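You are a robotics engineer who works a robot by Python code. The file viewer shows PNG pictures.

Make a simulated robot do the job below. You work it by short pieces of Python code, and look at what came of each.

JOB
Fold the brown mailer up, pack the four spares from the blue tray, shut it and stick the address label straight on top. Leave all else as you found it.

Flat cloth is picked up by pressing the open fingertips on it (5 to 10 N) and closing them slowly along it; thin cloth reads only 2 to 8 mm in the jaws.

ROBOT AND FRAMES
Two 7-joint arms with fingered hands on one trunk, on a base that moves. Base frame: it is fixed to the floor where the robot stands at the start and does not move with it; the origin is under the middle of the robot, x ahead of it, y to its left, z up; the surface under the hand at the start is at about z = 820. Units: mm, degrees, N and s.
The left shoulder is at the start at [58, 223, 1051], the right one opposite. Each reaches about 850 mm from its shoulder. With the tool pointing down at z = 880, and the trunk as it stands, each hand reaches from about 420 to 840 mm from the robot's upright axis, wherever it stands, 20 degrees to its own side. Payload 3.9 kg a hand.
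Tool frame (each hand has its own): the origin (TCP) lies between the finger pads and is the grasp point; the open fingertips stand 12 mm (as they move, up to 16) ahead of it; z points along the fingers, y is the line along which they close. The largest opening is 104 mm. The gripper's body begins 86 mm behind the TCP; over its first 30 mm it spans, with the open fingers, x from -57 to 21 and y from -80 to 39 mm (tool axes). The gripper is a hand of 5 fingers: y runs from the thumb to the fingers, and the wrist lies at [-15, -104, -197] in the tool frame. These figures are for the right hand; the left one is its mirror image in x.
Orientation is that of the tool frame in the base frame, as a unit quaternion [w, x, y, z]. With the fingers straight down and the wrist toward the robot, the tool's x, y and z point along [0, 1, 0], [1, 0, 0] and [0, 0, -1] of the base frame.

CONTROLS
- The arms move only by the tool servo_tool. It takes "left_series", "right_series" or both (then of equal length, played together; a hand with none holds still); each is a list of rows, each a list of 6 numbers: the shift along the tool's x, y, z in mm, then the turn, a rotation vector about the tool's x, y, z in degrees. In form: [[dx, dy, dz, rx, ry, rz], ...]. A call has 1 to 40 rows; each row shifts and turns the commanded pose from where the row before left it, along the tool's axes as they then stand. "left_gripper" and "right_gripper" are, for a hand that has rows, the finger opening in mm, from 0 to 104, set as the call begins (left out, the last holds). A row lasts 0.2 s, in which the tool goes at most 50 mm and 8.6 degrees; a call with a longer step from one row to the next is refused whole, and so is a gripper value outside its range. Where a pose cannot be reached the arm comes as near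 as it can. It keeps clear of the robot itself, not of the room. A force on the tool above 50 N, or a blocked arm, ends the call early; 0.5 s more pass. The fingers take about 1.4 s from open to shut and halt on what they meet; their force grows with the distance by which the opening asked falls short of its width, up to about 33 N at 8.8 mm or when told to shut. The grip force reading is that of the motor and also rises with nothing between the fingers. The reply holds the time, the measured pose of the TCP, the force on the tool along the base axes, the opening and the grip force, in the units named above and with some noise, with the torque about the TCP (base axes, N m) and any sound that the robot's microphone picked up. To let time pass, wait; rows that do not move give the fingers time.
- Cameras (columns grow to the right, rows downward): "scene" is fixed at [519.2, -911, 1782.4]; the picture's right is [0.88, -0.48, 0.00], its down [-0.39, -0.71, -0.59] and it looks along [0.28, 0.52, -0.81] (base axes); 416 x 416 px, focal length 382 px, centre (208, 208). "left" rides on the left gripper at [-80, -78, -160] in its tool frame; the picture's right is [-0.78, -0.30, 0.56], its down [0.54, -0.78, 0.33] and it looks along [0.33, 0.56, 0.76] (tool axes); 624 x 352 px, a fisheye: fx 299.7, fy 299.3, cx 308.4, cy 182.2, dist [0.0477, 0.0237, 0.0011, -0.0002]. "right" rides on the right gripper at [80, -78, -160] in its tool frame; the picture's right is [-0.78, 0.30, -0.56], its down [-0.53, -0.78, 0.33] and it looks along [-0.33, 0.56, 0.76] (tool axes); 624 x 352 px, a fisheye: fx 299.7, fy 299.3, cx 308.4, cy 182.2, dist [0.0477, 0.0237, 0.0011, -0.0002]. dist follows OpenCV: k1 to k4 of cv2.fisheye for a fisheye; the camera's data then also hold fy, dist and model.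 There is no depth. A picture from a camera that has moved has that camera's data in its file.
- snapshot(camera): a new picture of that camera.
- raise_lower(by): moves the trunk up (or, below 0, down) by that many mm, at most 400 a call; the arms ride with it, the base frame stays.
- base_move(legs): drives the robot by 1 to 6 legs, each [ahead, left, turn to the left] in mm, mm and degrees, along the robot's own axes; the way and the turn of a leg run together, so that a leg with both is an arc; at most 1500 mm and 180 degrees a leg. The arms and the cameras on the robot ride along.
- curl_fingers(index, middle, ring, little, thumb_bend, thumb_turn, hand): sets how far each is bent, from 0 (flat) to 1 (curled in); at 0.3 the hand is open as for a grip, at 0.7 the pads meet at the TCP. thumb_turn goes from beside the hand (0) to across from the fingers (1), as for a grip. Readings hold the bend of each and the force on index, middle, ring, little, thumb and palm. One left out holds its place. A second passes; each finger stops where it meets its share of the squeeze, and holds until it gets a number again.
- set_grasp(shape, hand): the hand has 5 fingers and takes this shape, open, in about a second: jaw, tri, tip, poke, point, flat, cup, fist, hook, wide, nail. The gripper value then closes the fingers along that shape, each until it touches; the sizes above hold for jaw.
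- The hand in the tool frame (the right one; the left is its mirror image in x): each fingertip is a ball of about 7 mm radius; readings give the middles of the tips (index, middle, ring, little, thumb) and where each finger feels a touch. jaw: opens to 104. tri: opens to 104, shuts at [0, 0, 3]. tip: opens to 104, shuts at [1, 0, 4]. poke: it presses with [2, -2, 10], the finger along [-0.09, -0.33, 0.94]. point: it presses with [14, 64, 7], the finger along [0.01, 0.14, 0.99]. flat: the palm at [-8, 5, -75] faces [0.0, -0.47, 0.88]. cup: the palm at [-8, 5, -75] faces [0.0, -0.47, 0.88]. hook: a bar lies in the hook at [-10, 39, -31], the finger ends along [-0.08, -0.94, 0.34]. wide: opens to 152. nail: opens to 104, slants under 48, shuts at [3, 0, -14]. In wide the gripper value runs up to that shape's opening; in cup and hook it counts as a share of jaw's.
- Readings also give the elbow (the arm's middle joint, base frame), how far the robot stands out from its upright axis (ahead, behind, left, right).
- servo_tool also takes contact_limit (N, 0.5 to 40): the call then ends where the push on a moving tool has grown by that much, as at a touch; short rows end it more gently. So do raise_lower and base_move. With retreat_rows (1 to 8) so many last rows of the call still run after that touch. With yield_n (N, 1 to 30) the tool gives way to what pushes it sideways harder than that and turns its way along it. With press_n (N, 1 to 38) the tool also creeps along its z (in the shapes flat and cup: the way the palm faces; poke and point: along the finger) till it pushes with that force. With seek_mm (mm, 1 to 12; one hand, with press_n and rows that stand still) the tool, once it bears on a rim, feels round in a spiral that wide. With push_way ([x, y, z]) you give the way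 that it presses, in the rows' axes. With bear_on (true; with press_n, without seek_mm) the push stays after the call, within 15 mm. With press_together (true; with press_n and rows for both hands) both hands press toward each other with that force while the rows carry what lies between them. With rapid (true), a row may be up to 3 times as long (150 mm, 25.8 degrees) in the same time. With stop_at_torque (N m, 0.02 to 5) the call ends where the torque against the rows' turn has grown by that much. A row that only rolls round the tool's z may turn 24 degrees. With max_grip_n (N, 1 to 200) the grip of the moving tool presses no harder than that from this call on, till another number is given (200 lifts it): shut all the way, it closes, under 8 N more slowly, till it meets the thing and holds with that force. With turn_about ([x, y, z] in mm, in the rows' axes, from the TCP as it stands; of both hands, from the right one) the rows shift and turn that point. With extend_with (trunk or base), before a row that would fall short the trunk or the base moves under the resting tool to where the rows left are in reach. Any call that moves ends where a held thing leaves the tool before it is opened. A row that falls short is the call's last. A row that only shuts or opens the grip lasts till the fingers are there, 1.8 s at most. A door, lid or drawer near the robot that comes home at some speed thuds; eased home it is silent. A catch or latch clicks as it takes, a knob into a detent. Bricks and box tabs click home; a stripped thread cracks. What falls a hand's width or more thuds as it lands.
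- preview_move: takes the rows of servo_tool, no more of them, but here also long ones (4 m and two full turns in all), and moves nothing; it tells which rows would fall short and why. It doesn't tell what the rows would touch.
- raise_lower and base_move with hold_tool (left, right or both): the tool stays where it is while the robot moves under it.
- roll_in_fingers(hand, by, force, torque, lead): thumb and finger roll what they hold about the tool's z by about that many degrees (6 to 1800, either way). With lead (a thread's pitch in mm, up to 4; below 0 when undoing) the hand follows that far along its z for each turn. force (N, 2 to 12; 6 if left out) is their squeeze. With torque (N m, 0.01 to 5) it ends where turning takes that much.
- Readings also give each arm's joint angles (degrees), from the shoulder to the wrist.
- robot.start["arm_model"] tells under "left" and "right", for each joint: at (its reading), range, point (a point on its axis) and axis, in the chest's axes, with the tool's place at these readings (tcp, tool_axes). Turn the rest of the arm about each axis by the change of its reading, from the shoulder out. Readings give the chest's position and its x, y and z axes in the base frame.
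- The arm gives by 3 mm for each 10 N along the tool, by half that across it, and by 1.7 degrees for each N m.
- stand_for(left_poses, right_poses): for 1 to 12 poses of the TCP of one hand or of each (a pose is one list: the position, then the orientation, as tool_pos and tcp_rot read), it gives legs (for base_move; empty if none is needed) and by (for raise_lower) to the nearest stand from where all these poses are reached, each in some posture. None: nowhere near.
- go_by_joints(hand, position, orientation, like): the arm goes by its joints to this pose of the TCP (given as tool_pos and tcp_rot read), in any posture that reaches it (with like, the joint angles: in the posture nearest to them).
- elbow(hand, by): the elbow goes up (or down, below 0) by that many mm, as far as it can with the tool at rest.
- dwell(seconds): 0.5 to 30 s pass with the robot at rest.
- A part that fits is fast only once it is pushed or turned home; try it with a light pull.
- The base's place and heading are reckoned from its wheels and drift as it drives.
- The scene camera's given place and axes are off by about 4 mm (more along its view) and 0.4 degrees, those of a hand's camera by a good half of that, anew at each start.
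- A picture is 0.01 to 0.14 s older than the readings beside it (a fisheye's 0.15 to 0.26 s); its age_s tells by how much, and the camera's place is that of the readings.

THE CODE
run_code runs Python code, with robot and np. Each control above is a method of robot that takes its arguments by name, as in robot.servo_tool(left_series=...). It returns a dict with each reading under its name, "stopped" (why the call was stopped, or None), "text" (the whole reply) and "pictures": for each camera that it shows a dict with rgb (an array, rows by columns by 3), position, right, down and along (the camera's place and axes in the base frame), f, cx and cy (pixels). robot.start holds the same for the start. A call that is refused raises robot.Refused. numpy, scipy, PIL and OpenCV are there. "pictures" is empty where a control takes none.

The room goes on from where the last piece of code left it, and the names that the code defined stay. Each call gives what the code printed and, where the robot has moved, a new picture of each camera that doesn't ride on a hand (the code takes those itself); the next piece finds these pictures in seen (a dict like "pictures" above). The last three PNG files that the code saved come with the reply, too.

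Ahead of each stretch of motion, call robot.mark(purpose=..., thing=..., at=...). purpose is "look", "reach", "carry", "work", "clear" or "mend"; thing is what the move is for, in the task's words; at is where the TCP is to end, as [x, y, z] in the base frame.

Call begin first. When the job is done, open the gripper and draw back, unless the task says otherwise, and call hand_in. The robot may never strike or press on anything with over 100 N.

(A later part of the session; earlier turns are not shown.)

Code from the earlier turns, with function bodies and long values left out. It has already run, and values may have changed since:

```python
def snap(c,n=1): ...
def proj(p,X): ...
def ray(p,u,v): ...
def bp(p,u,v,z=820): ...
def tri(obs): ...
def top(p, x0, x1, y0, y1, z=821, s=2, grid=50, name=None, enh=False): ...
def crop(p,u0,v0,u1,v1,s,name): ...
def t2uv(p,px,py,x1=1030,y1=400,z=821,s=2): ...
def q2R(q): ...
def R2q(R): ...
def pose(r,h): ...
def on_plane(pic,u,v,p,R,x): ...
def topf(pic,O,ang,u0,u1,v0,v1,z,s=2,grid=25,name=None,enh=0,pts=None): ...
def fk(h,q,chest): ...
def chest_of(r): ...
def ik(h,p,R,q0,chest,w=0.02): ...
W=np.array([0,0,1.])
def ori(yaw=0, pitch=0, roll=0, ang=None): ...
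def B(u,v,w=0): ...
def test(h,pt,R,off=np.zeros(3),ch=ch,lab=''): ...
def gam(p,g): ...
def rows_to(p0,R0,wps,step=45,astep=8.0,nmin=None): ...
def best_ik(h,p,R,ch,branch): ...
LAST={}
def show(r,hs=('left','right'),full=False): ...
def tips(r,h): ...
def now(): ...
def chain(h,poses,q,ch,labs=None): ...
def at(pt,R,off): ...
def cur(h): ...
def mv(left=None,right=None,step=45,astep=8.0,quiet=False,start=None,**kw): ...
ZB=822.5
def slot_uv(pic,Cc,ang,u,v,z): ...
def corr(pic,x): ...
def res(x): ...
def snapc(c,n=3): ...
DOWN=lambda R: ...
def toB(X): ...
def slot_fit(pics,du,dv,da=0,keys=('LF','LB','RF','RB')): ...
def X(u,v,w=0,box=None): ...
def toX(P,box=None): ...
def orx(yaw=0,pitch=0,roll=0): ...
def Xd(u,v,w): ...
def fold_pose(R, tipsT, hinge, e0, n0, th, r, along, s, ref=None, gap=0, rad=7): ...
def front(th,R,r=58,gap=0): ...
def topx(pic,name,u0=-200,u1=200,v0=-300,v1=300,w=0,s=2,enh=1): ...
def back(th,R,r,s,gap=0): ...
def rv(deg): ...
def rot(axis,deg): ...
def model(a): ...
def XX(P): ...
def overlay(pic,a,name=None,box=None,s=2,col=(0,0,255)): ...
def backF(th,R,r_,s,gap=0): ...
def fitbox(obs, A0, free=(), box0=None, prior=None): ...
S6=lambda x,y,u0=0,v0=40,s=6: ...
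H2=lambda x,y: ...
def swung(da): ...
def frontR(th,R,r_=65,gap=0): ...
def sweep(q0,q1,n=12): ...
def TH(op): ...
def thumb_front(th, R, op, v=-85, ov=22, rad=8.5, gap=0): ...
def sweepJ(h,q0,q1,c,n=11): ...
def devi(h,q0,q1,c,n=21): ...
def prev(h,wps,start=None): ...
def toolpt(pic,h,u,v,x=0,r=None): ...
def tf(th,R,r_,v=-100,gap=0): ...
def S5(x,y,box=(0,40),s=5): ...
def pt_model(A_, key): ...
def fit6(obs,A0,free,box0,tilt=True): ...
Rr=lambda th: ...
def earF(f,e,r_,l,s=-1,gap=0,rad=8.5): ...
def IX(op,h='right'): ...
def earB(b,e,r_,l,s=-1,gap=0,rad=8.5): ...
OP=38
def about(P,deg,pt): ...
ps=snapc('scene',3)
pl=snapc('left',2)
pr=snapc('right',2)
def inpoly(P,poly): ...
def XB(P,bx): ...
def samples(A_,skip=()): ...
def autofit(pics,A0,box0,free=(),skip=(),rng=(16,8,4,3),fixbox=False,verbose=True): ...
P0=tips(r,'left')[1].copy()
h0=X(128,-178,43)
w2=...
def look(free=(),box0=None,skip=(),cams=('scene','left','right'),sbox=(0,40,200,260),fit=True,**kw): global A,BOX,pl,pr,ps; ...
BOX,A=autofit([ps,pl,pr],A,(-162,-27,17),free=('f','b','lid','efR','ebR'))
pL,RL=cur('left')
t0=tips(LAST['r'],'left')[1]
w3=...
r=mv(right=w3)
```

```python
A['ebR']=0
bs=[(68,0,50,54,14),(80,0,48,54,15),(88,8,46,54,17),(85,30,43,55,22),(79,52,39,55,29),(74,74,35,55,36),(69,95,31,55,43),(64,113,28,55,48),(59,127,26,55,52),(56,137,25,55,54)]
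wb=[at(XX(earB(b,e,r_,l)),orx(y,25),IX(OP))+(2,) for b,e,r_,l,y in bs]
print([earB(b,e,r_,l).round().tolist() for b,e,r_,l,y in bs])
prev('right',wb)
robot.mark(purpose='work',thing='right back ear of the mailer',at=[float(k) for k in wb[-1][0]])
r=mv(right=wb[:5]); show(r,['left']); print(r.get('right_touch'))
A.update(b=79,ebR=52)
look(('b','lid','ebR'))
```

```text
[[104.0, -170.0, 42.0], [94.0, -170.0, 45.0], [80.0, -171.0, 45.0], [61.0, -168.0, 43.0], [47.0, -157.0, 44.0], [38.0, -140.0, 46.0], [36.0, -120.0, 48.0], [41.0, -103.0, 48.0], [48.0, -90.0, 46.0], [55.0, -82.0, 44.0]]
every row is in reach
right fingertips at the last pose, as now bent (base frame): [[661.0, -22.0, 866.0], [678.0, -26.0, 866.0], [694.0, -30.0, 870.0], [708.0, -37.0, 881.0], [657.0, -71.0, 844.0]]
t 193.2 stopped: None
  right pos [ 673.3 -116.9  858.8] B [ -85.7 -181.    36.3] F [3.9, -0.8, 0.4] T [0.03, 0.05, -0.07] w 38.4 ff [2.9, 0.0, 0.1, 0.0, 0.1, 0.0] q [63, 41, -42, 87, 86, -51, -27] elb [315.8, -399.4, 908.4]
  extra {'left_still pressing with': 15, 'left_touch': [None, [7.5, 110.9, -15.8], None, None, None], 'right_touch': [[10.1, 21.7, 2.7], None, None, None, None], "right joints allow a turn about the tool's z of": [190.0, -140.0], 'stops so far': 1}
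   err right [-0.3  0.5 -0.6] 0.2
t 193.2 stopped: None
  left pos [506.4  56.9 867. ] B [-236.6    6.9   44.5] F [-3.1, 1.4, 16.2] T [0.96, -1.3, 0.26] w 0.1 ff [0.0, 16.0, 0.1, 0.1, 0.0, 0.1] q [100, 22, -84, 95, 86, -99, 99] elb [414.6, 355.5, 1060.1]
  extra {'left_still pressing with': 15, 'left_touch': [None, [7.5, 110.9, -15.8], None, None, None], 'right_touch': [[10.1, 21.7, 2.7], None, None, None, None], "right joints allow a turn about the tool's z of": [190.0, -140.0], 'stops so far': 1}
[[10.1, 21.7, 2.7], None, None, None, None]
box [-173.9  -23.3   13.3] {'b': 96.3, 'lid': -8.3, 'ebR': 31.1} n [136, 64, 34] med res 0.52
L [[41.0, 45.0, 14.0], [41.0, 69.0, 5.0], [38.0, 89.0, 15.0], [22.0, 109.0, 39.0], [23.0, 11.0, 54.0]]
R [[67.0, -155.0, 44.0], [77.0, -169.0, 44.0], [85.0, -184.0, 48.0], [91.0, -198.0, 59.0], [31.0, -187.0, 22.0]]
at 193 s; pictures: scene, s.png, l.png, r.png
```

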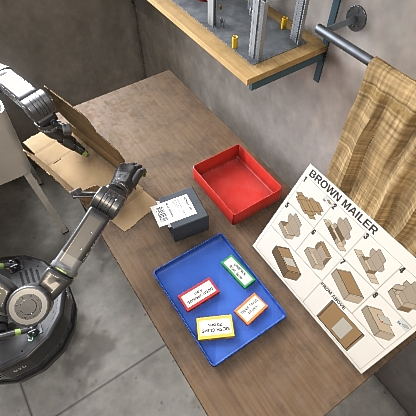

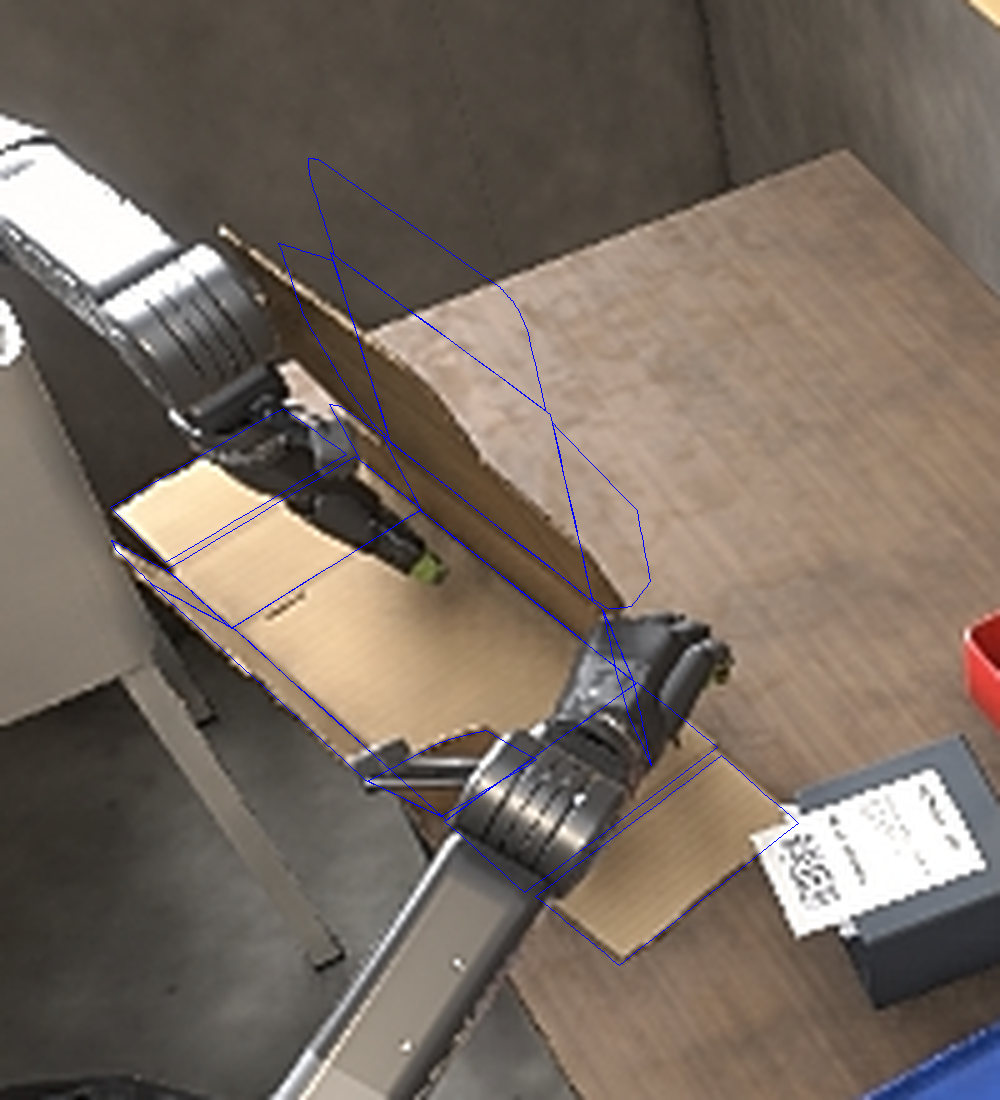

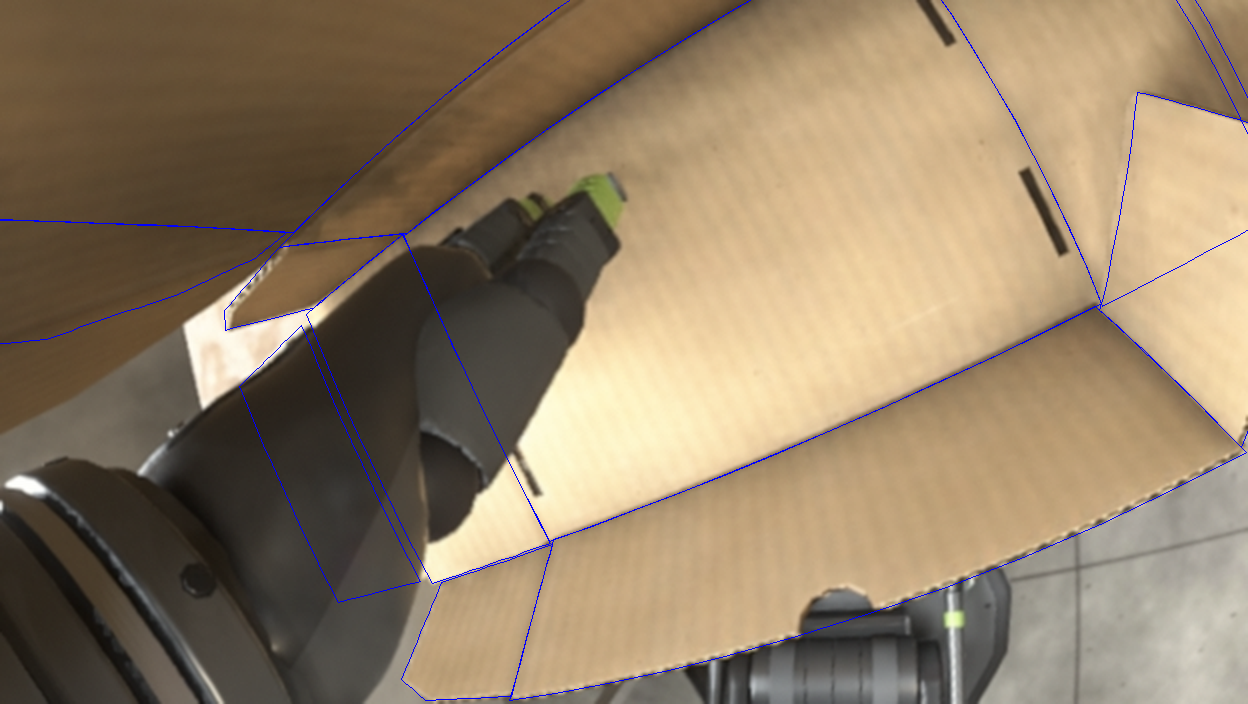

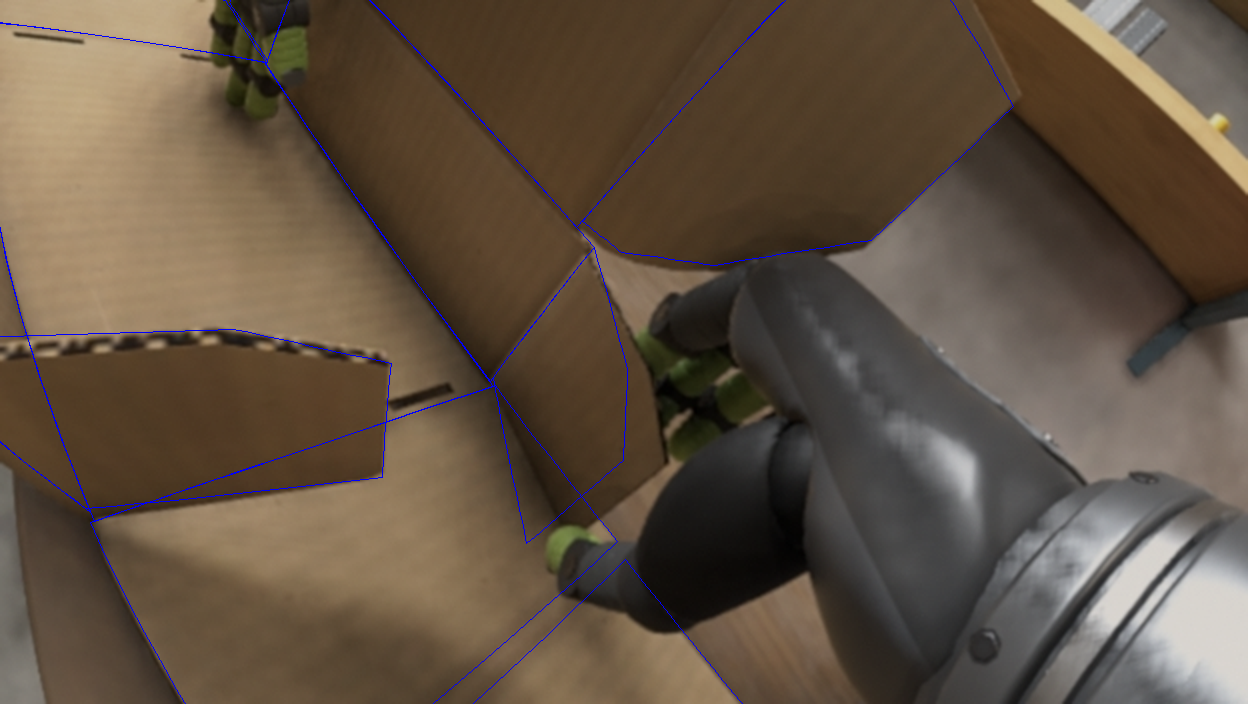

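```python
A.update(lid=12,ebR=18)
pL,RL=cur('left')
P0=tips(LAST['r'],'left')[1].copy()
steps=[(-2,(67,-158,43),33,24),(-5,(68,-163,40),32,22),(-8.5,(69,-168,37),31,20),(-11.5,(70,-172,35),30,19),(-14,(70,-174,34),29,18)]
w4=[at(about(P0,a,X(*pt)),orx(y+a,pi),IX(OP))+(2,) for a,pt,y,pi in steps]
robot.mark(purpose='mend',thing='mailer blank (turn it square again)',at=[float(k) for k in w4[-1][0]])
r=robot.servo_tool(left_series=[[0,0,0,0,0,0]]*4,press_n=7,push_way=DOWN(RL),bear_on=True); show(r)
r=mv(right=w4); show(r,['left']); print(r.get('right_touch'))
A.update(b=86,ebR=12)
look(('b','lid','ebR'),box0=(-192,-17,-2))
```

```text
t 194.6 stopped: None
  left pos [503.8  57.8 870. ] B [-239.1    8.    47.5] F [-2.1, 1.6, 8.7] T [0.56, -0.72, 0.23] w 0.1 ff [0.1, 8.9, 0.1, 0.0, 0.0, 0.0] q [100, 22, -84, 95, 88, -99, 98] elb [414.8, 352.1, 1061.0]
  right pos [ 673.8 -116.8  859. ] B [ -85.2 -181.    36.5] F [2.0, -0.5, -0.6] T [0.04, 0.02, -0.02] w 38.3 ff [2.0, 0.0, 0.1, 0.0, 0.0, 0.0] q [63, 41, -42, 88, 86, -51, -27] elb [315.8, -399.4, 908.4]
  extra {'left_mean force': [-1.64, 1.55, 10.02], 'left_still pressing with': 7, 'left_touch': [None, [7.9, 111.4, -16.6], None, None, None], 'right_mean force': [2.35, -1.22, 0.37], 'right_touch': [[10.4, 22.5, 3.6], None, None, None, None], "left joints allow a turn about the tool's z of": [170.0, -80.0], 'stops so far': 1}
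t 197.1 stopped: None
  right pos [ 617.3 -148.7  852.8] B [-144.3 -207.7   30.3] F [1.4, 0.2, 0.7] T [-0.01, 0.01, 0.01] w 37.8 ff [0.9, 0.1, 0.1, 0.0, 0.1, 0.0] q [59, 51, -44, 110, 59, -54, 13] elb [271.8, -442.2, 921.2]
  extra {'left_still pressing with': 7, 'left_touch': [None, [7.7, 113.2, -17.7], None, None, None], 'right_touch': [[9.6, 20.7, 2.9], None, None, None, None], "right joints allow a turn about the tool's z of": [150.0, -180.0], 'stops so far': 1}
   err right [-0.2 -0.6  0.5] 0.2
t 197.1 stopped: None
  left pos [503.2  56.9 870.9] B [-239.8    7.2   48.4] F [-0.5, -1.6, 6.0] T [0.32, -0.56, -0.02] w 0.1 ff [0.0, 6.6, 0.0, 0.0, 0.1, 0.0] q [100, 22, -83, 95, 88, -99, 98] elb [412.8, 354.6, 1061.3]
  extra {'left_still pressing with': 7, 'left_touch': [None, [7.7, 113.2, -17.7], None, None, None], 'right_touch': [[9.6, 20.7, 2.9], None, None, None, None], "right joints allow a turn about the tool's z of": [150.0, -180.0], 'stops so far': 1}
[[9.6, 20.7, 2.9], None, None, None, None]
box [-191.7  -17.6    0.2] {'b': 96.1, 'lid': 6.8, 'ebR': 15.4} n [175, 59, 45] med res 0.75
L [[44.0, 46.0, 15.0], [42.0, 69.0, 6.0], [31.0, 89.0, 15.0], [12.0, 105.0, 39.0], [35.0, 10.0, 55.0]]
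R [[67.0, -173.0, 34.0], [75.0, -188.0, 35.0], [82.0, -203.0, 39.0], [88.0, -217.0, 50.0], [25.0, -202.0, 19.0]]
at 197 s; pictures: scene, s.png, l.png, r.png
```

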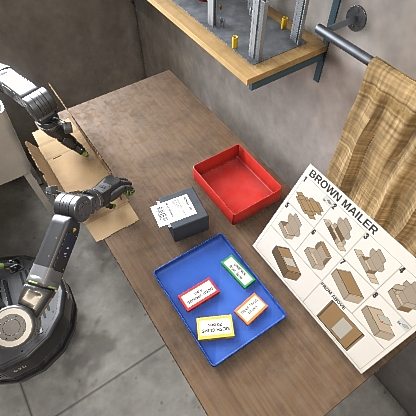

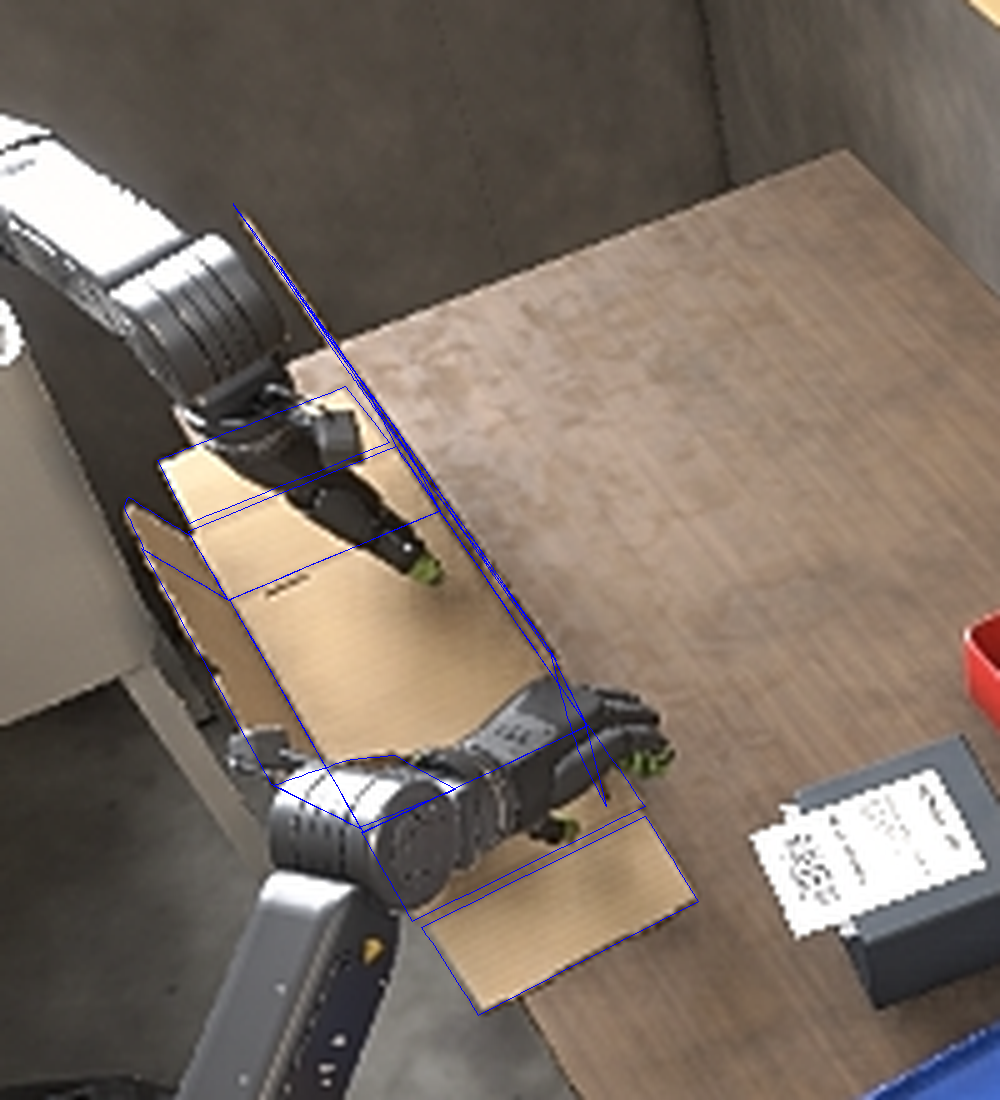

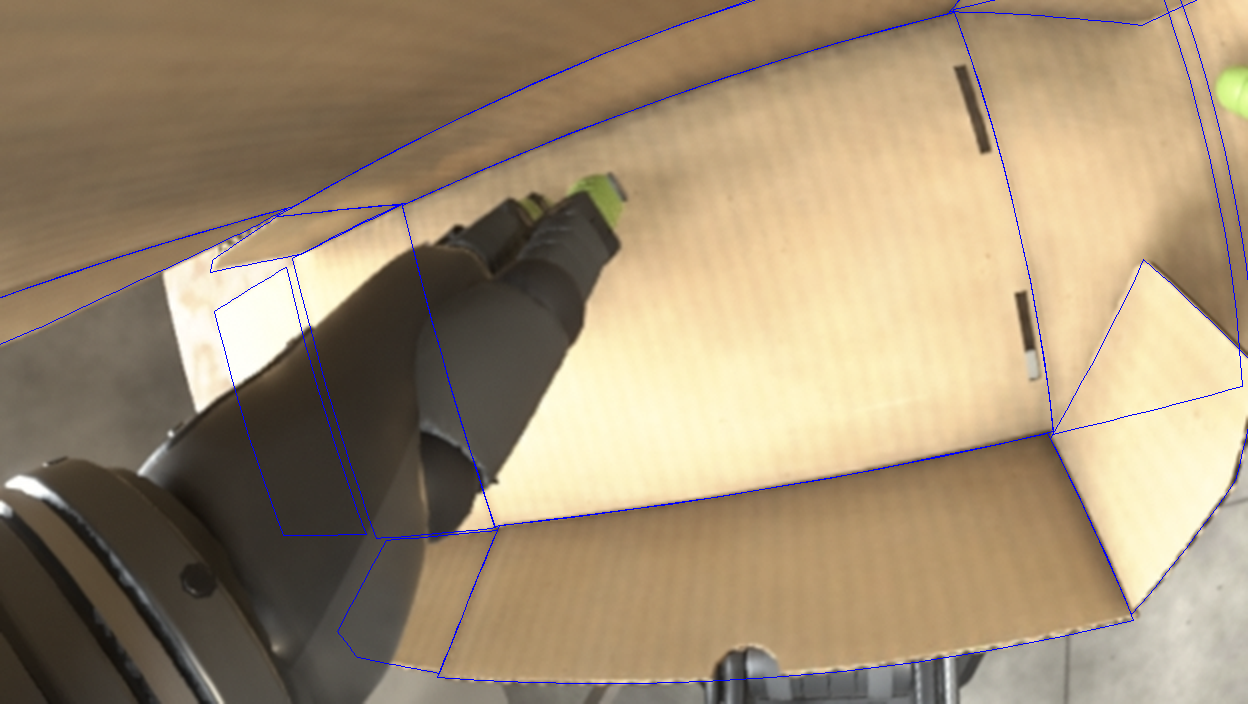

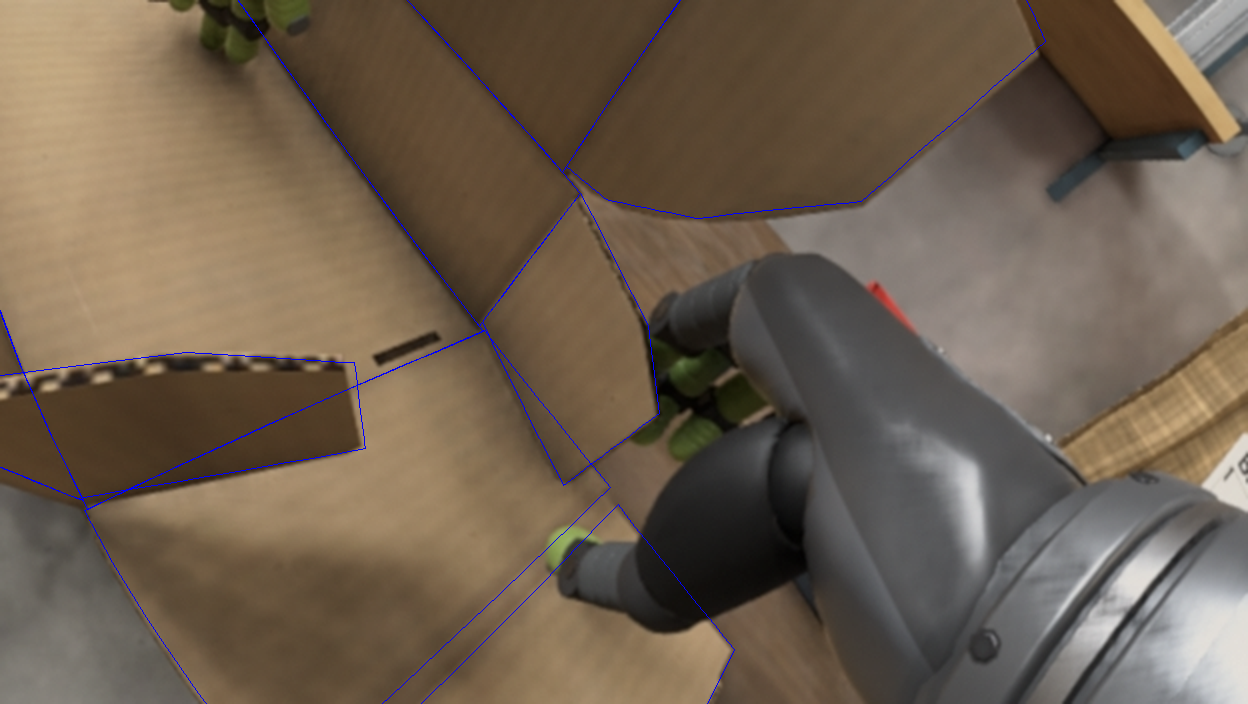

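```python
pL,RL=cur('left')
robot.mark(purpose='work',thing='base of the mailer (hold it down)',at=[float(k) for k in pL])
r=robot.servo_tool(left_series=[[0,0,0,0,0,0]]*6,press_n=21,push_way=DOWN(RL),bear_on=True); show(r)
look(('b','lid','ebR'))
```

```text
t 198.9 stopped: None
  left pos [501.7  55.4 866.3] B [-241.4    5.8   43.8] F [-6.2, -2.4, 20.9] T [0.99, -1.57, 0.13] w 0.1 ff [0.0, 20.3, 0.1, 0.0, 0.1, 0.0] q [100, 21, -84, 96, 86, -99, 99] elb [414.0, 355.1, 1055.9]
  right pos [ 616.3 -148.1  853.7] B [-145.3 -207.    31.2] F [0.7, -0.6, 0.8] T [-0.02, -0.01, -0.01] w 36.6 ff [1.1, 0.1, 0.1, 0.0, 0.0, 0.0] q [59, 51, -44, 109, 59, -54, 13] elb [273.2, -440.4, 920.7]
  extra {'left_mean force': [-4.91, -1.95, 16.83], 'left_still pressing with': 21, 'left_touch': [None, [9.9, 111.4, -17.2], None, None, None], 'right_mean force': [1.01, -0.08, -0.24], 'right_touch': [[9.7, 21.1, 4.5], None, None, None, None], "left joints allow a turn about the tool's z of": [170.0, -80.0], 'stops so far': 1}
box [-192.1  -16.     0.3] {'b': 96.6, 'lid': 6.3, 'ebR': 15.5} n [176, 55, 46] med res 0.49
L [[44.0, 43.0, 14.0], [40.0, 68.0, 4.0], [31.0, 86.0, 14.0], [11.0, 103.0, 38.0], [33.0, 7.0, 54.0]]
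R [[67.0, -174.0, 35.0], [74.0, -189.0, 36.0], [81.0, -204.0, 40.0], [87.0, -218.0, 51.0], [24.0, -203.0, 20.0]]
at 199 s; pictures: scene, s.png, l.png, r.png
```

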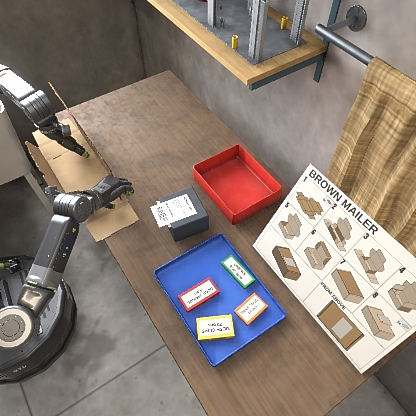

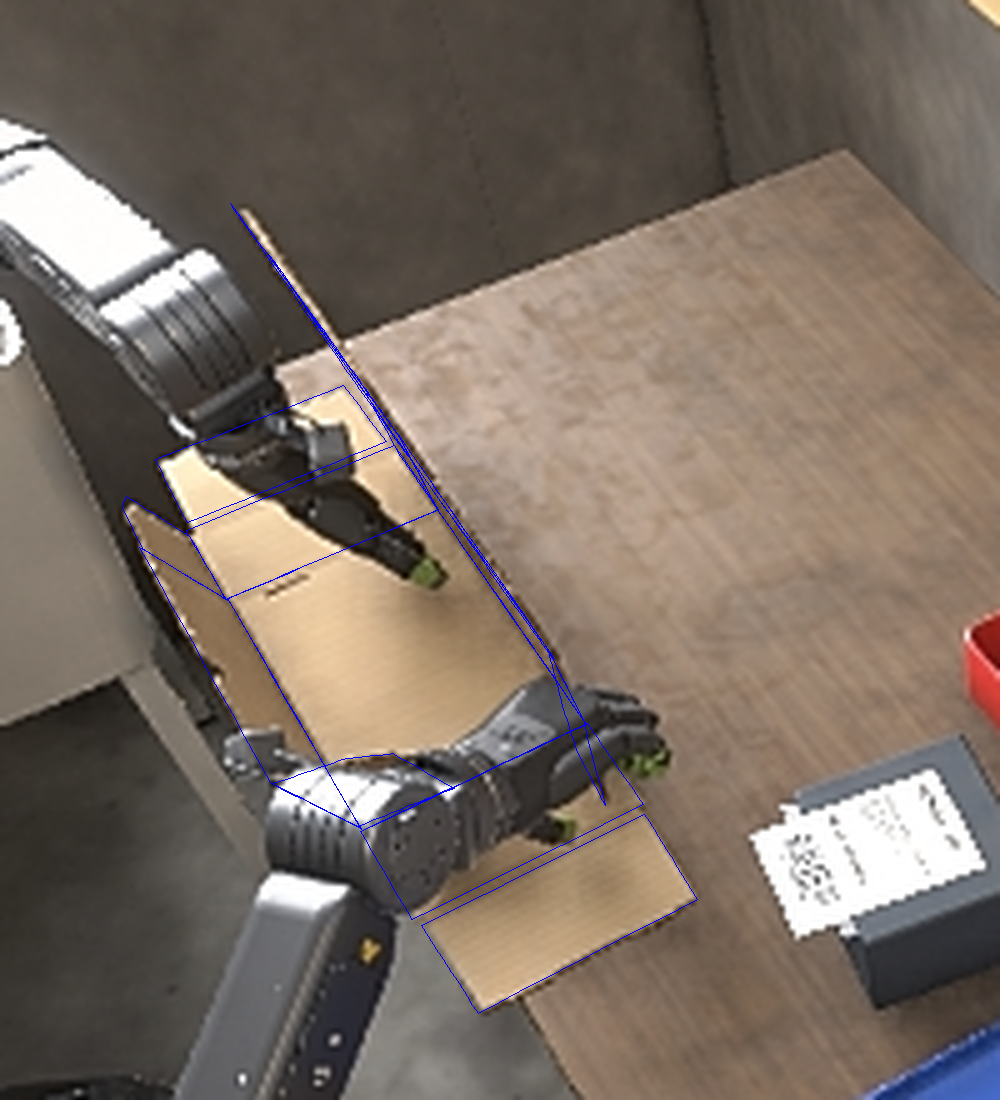

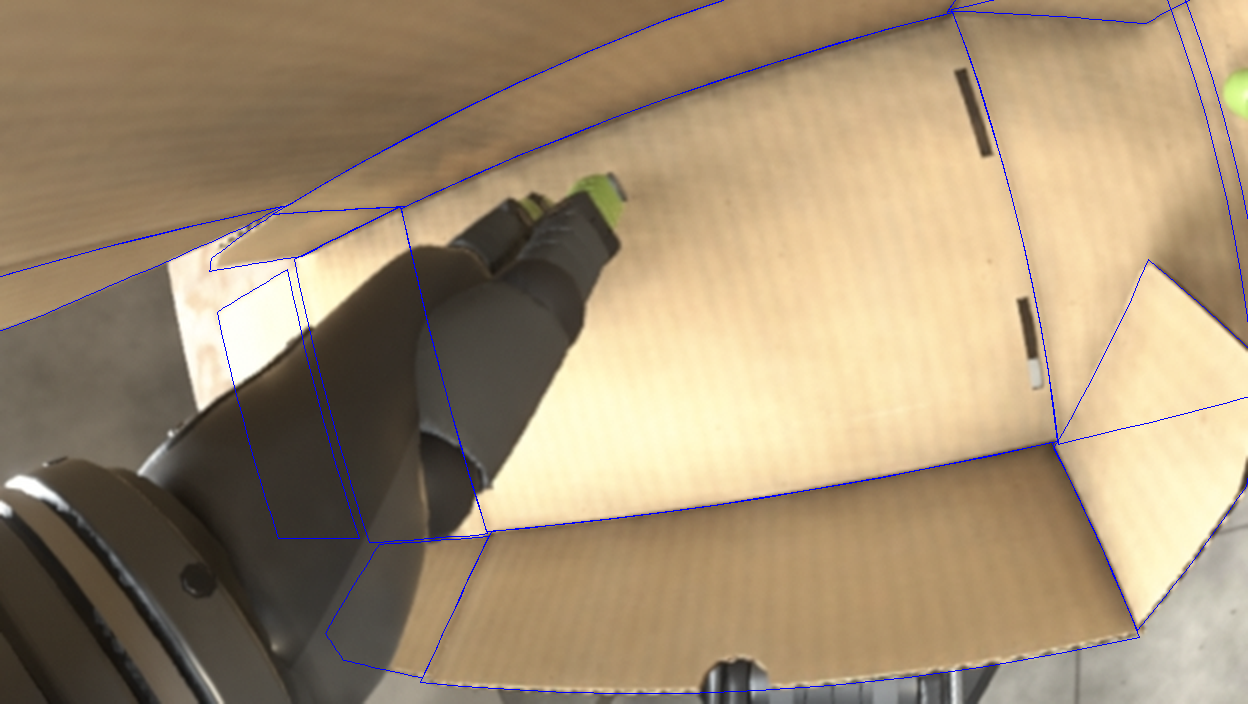

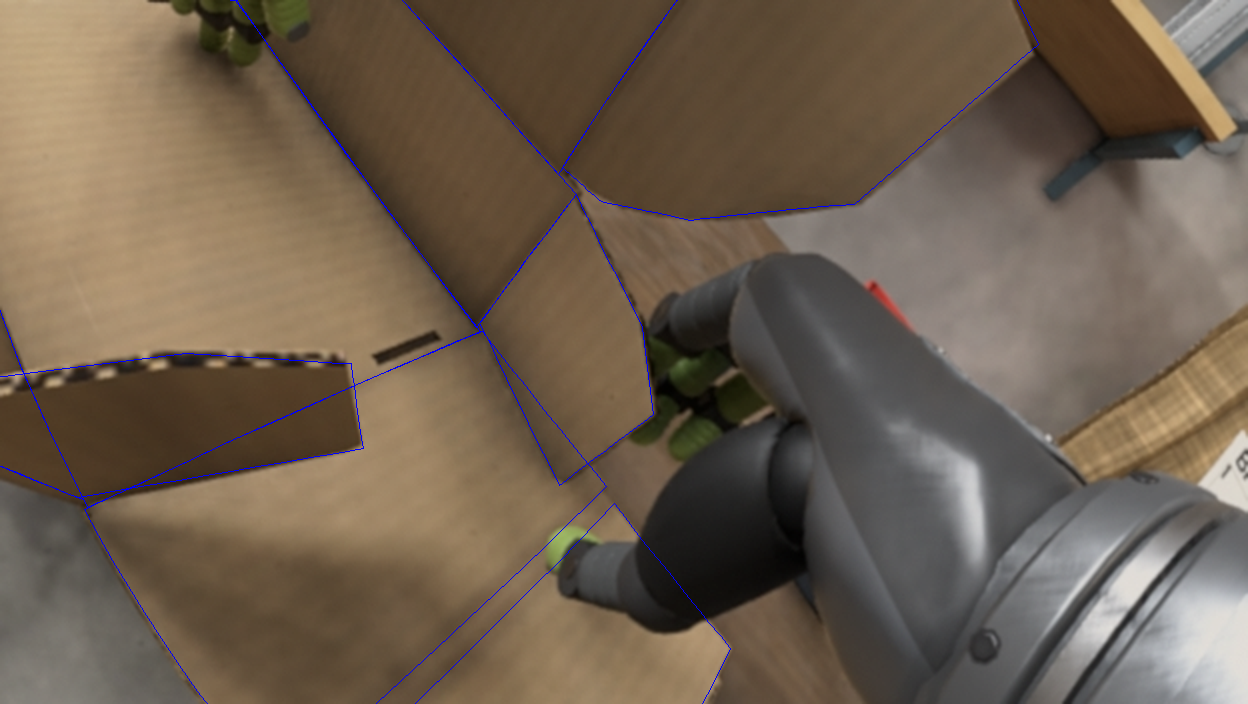

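```python
bs=[(95,28,33,58,32),(93,45,32,58,38),(90,63,31,58,45),(86,82,30,57,50),(80,100,29,57,49),(73,115,28,57,46),(67,127,27,57,43),(63,137,26,57,41)]
wb=[at(XX(earB(b,e,r_,l)),orx(y,19),IX(OP))+(2,) for b,e,r_,l,y in bs]
print([earB(b,e,r_,l).round().tolist() for b,e,r_,l,y in bs])
robot.mark(purpose='work',thing='right back ear of the mailer',at=[float(k) for k in wb[-1][0]])
r=mv(right=wb+[(wb[-1][0],wb[-1][1],1)]); show(r,['left']); print(r.get('right_touch'))
A.update(b=66,ebR=134,lid=8)
look(('b','lid','ebR','f','efR'))
```

```text
[[54.0, -172.0, 30.0], [40.0, -164.0, 29.0], [29.0, -150.0, 30.0], [24.0, -133.0, 33.0], [25.0, -115.0, 37.0], [32.0, -100.0, 42.0], [41.0, -89.0, 43.0], [49.0, -81.0, 42.0]]
t 203.2 stopped: None
  right pos [595.6 -61.4 859.4] B [-158.2 -118.9   36.9] F [0.0, -1.1, -0.1] T [0.03, -0.03, -0.03] w 38.4 ff [0.1, 0.9, 0.0, 0.0, 0.1, 0.0] q [62, 43, -48, 110, 62, -55, 7] elb [308.4, -406.7, 910.4]
  extra {'left_still pressing with': 21, 'left_touch': [None, [7.1, 112.9, -19.2], None, None, None], 'right_touch': [None, [-9.5, 46.3, -1.3], None, None, None], "right joints allow a turn about the tool's z of": [90.0, -180.0], 'stops so far': 1}
   err right [ 0.7 -1.2 -0.8] 0.3
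t 203.2 stopped: None
  left pos [503.7  56.3 864.8] B [-239.3    6.5   42.3] F [-5.2, -0.1, 20.6] T [1.04, -1.69, 0.19] w 0.1 ff [0.0, 20.1, 0.0, 0.1, 0.0, 0.0] q [100, 21, -84, 96, 86, -99, 99] elb [414.0, 355.1, 1055.9]
  extra {'left_still pressing with': 21, 'left_touch': [None, [7.1, 112.9, -19.2], None, None, None], 'right_touch': [None, [-9.5, 46.3, -1.3], None, None, None], "right joints allow a turn about the tool's z of": [90.0, -180.0], 'stops so far': 1}
[None, [-9.5, 46.3, -1.3], None, None, None]
box [-191.5  -14.7   -0.2] {'b': 49.5, 'lid': 32.7, 'ebR': 133.8, 'f': 64.1, 'efR': 64.8} n [166, 58, 47] med res 0.57
L [[45.0, 44.0, 13.0], [43.0, 67.0, 5.0], [31.0, 86.0, 13.0], [11.0, 102.0, 37.0], [35.0, 7.0, 53.0]]
R [[49.0, -83.0, 41.0], [60.0, -95.0, 42.0], [71.0, -109.0, 46.0], [79.0, -121.0, 58.0], [16.0, -121.0, 25.0]]
at 203 s; pictures: scene, s.png, l.png, r.png
```

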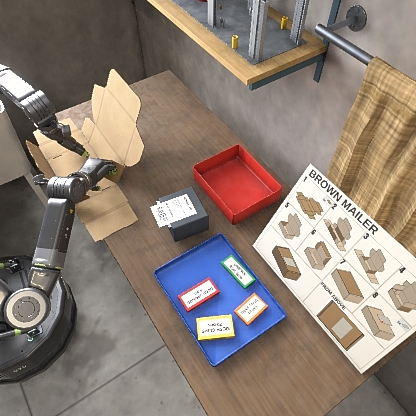

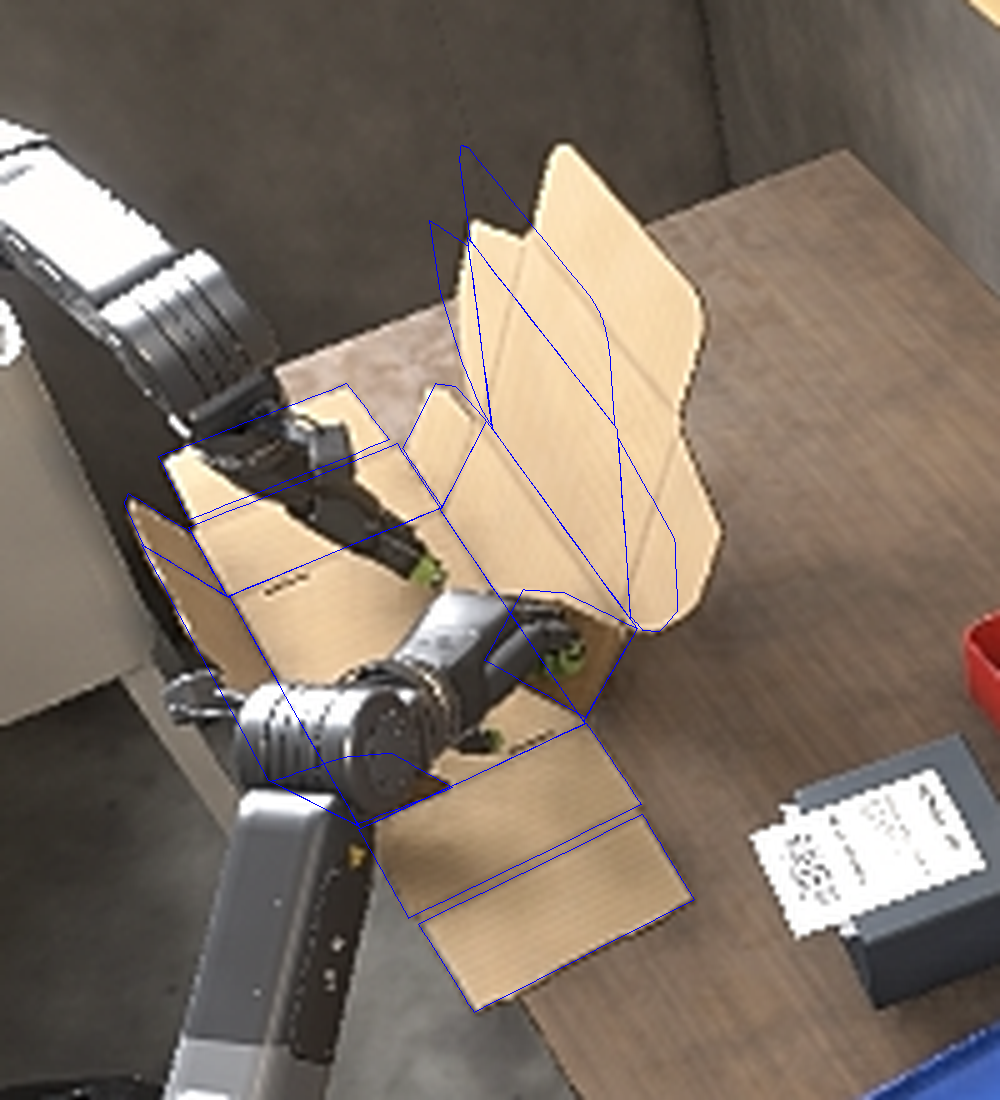

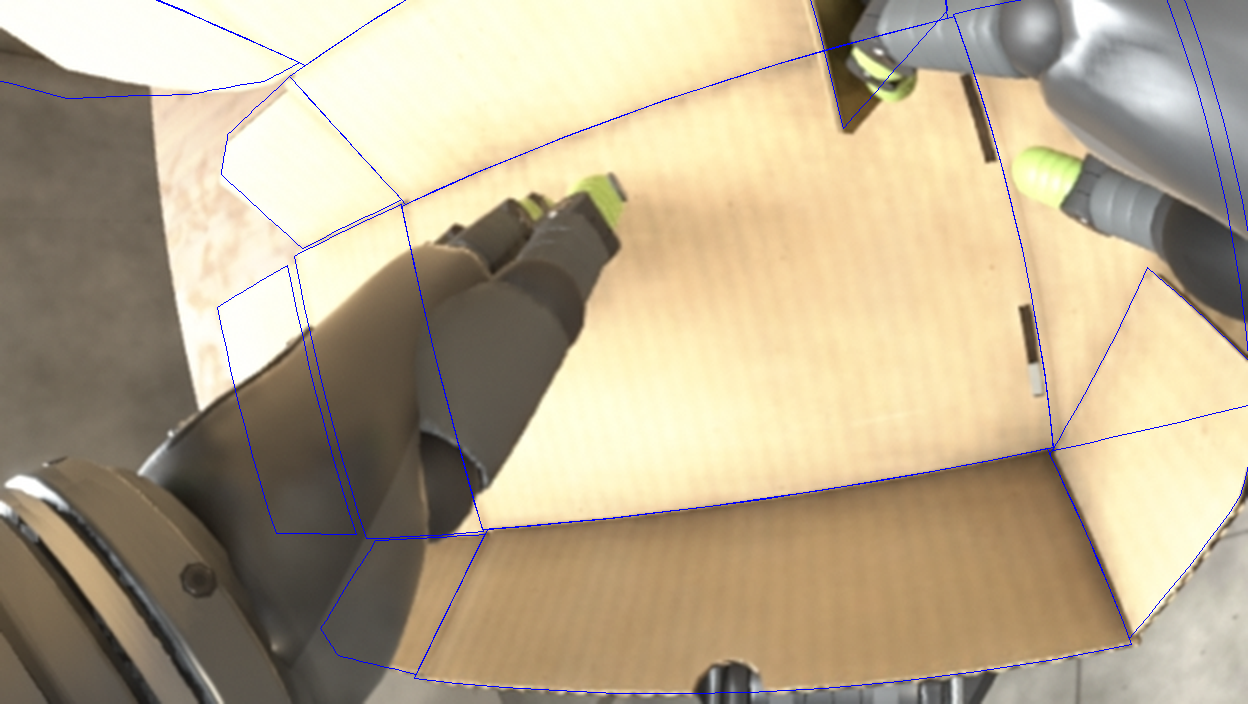

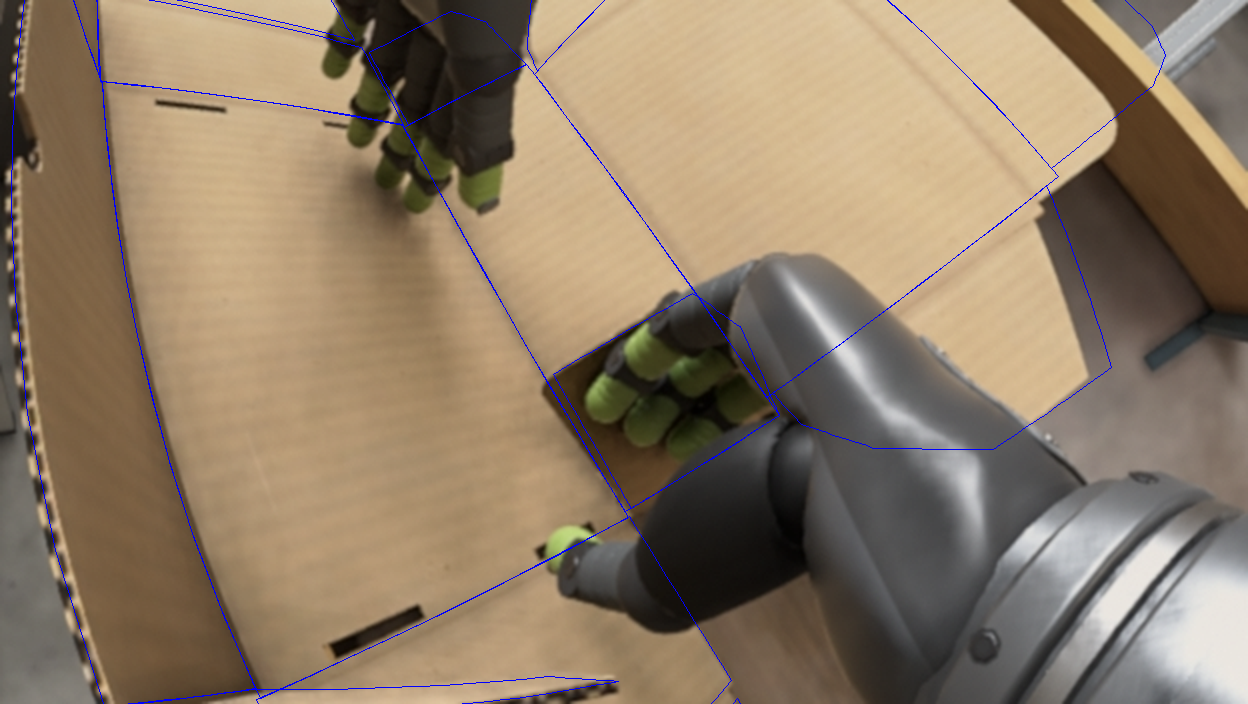

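```python
A.update(lid=7,b=50,ebR=130,f=64,efR=65)
r=LAST['r']; ch=chest_of(r); qL=np.array(r['left_joint angles'])
LT=np.array([0,-59.,2]); LI=np.array([-6,57.5,3.5])
def Cpose(R,ui,vi):
    p=X(ui,vi,0)-R@LI; th=p+R@LT; p=p+W*(ZB+7-th[2]); return p,R
def body(p,R,h='left'):
    s=-1 if h=='left' else 1
    for n,t in (('thumb',(0,-59,2)),('thMCP',(3,-41,-40)),('index',(6,57.5,3.5)),('PIP',(6,62,-40)),('MCP',(6,30,-80)),('mid',(-11,59,4)),('cam',(80,-78,-160)),('wrist',(-15,-104,-197))):
        print(n,toX(p+R@(np.array(t)*[s,1,1])).round().tolist(),end=' ')
    print()
for y,pi,ro in ((28,26,-25),(20,28,-35),(32,24,-15)):
    R=orx(y,pi,ro); P=Cpose(R,93,162); body(*P)
    Rh=orx(y,13,ro); H=at(X(131,170,43),Rh,LI); body(*H)
    chain('left',[(X(0,120,110),orx(20,0,-10)),H,P],qL,ch)
```

```text
thumb [7.0, 99.0, 7.0] thMCP [-2.0, 112.0, 50.0] index [93.0, 162.0, 55.0] PIP [72.0, 170.0, 92.0] MCP [26.0, 157.0, 112.0] mid [87.0, 176.0, 48.0] cam [-64.0, 45.0, 165.0] wrist [-143.0, 110.0, 145.0] 
thumb [33.0, 112.0, 18.0] thMCP [32.0, 130.0, 60.0] index [131.0, 170.0, 43.0] PIP [118.0, 184.0, 82.0] MCP [76.0, 177.0, 111.0] mid [125.0, 184.0, 36.0] cam [-12.0, 80.0, 191.0] wrist [-88.0, 151.0, 178.0] 
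0 [543. 159. 932.] [107  41 -84 120  62 -96 104] 0.0 0.0 elb [ 356.  452. 1086.] wr [ 427.  159. 1124.]
1 [621. 190. 854.] [ 93  44 -92 117  28 -85 122] 0.0 0.0 elb [ 345.  465. 1022.] wr [ 452.  182. 1001.]
2 [589. 177. 855.] [  90   37  -97  123   14 -103  131] 0.0 0.0 elb [ 366.  435. 1006.] wr [400. 137. 967.]
thumb [4.0, 102.0, 7.0] thMCP [-7.0, 123.0, 46.0] index [93.0, 162.0, 54.0] PIP [70.0, 178.0, 87.0] MCP [21.0, 173.0, 104.0] mid [90.0, 176.0, 45.0] cam [-87.0, 81.0, 163.0] wrist [-155.0, 152.0, 125.0] 
thumb [27.0, 122.0, 19.0] thMCP [27.0, 147.0, 58.0] index [131.0, 170.0, 43.0] PIP [117.0, 192.0, 79.0] MCP [73.0, 195.0, 105.0] mid [128.0, 184.0, 33.0] cam [-32.0, 125.0, 191.0] wrist [-96.0, 203.0, 161.0] 
0 [543. 159. 932.] [107  41 -84 120  62 -96 104] 0.0 0.0 elb [ 356.  452. 1086.] wr [ 427.  159. 1124.]
1 [618. 196. 854.] [ 86  53 -88 120  22 -68 122] 0.0 0.0 elb [ 304.  503. 1005.] wr [439. 233. 984.]
2 [588. 179. 854.] [ 81  46 -92 128   1 -91 132] 0.0 0.0 elb [327. 473. 975.] wr [385. 177. 948.]
thumb [5.0, 100.0, 7.0] thMCP [0.0, 107.0, 52.0] index [93.0, 162.0, 53.0] PIP [76.0, 164.0, 93.0] MCP [34.0, 145.0, 116.0] mid [86.0, 177.0, 49.0] cam [-43.0, 21.0, 163.0] wrist [-128.0, 84.0, 161.0] 
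thumb [35.0, 109.0, 18.0] thMCP [37.0, 121.0, 62.0] index [131.0, 170.0, 43.0] PIP [120.0, 177.0, 85.0] MCP [82.0, 162.0, 116.0] mid [124.0, 185.0, 38.0] cam [8.0, 48.0, 187.0] wrist [-73.0, 115.0, 191.0] 
0 [543. 159. 932.] [107  41 -84 120  62 -96 104] 0.0 0.0 elb [ 356.  452. 1086.] wr [ 427.  159. 1124.]
1 [622. 189. 855.] [ 97  37 -94 111  35 -94 119] 0.0 0.0 elb [ 371.  433. 1040.] wr [ 470.  147. 1014.]
2 [588. 177. 854.] [  96   32 -100  119   25 -108  128] 0.0 0.0 elb [ 385.  409. 1031.] wr [418. 111. 984.]
at 203 s; pictures: none, as the robot has not moved
```

```python
w5=[at(X(6,-142,27),orx(40,17),TH(OP))+(2,),at(X(-2,-175,26),orx(34,12),TH(42))+(2,),at(X(-22,-218,20),orx(25,4),TH(50))+(2,),at(X(-24,-222,11),orx(24,0),TH(54))+(2,)]
robot.mark(purpose='reach',thing='right side flap of the mailer (hold it down)',at=[float(k) for k in w5[-1][0]])
r=mv(right=w5,right_gripper=54)
pR,RR=cur('right')
r=robot.servo_tool(right_series=[[0,0,0,0,0,0]]*3,press_n=11,push_way=DOWN(RR),bear_on=True); show(r)
A.update(ebR=66,b=52)
look(('b','lid','ebR','f','efR'))
```

```text
t 205.1 stopped: None
  right pos [ 578.8 -165.7  834.2] B [-184.2 -221.3   11.7] F [0.3, -0.7, -0.2] T [0.03, 0.0, 0.03] w 54.1 ff [0.4, 0.0, 0.1, 0.1, 0.0, 0.0] q [66, 50, -50, 110, 61, -74, 20] elb [295.6, -433.3, 940.5]
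  extra {'left_still pressing with': 21, 'left_touch': [None, [7.5, 111.6, -17.9], None, None, None], 'right_touch': [[10.1, 36.3, 12.3], None, None, None, None], "right joints allow a turn about the tool's z of": [150.0, -180.0], 'stops so far': 1}
   err right [-0.2  1.2 -1.3] 0.3
t 205.9 stopped: None
  left pos [503.4  56.6 864.5] B [-239.6    6.8   42. ] F [-3.4, -0.6, 20.4] T [1.05, -1.67, 0.14] w 0.1 ff [0.0, 20.0, 0.0, 0.0, 0.1, 0.0] q [100, 21, -84, 96, 86, -99, 99] elb [416.6, 353.2, 1057.0]
  right pos [ 579.3 -165.4  833.8] B [-183.7 -221.    11.3] F [-0.3, -0.8, 13.4] T [-0.11, 0.28, 0.05] w 54.4 ff [1.2, 1.7, 0.0, 0.1, 9.9, 0.0] q [66, 50, -50, 109, 61, -74, 20] elb [294.0, -433.7, 940.1]
  extra {'left_mean force': [-3.87, -0.6, 20.05], 'left_still pressing with': 21, 'left_touch': [None, [7.5, 112.5, -17.7], None, None, None], 'right_mean force': [-0.17, -0.49, 8.04], 'right_still pressing with': 11, 'right_touch': [[10.0, 34.2, 12.0], [-7.8, 34.5, 11.8], None, None, [3.5, -40.1, 10.7]], "right joints allow a turn about the tool's z of": [150.0, -180.0], 'stops so far': 1}
box [-191.2  -16.1   -0.4] {'b': 53.2, 'lid': 8.9, 'ebR': 72.2, 'f': 63.5, 'efR': 66.5} n [195, 54, 54] med res 0.46
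L [[44.0, 45.0, 13.0], [42.0, 68.0, 5.0], [31.0, 88.0, 13.0], [10.0, 104.0, 37.0], [34.0, 9.0, 52.0]]
R [[36.0, -186.0, 8.0], [46.0, -201.0, 7.0], [53.0, -216.0, 11.0], [60.0, -229.0, 23.0], [-23.0, -221.0, 8.0]]
at 206 s; pictures: scene, s.png, l.png, r.png
```

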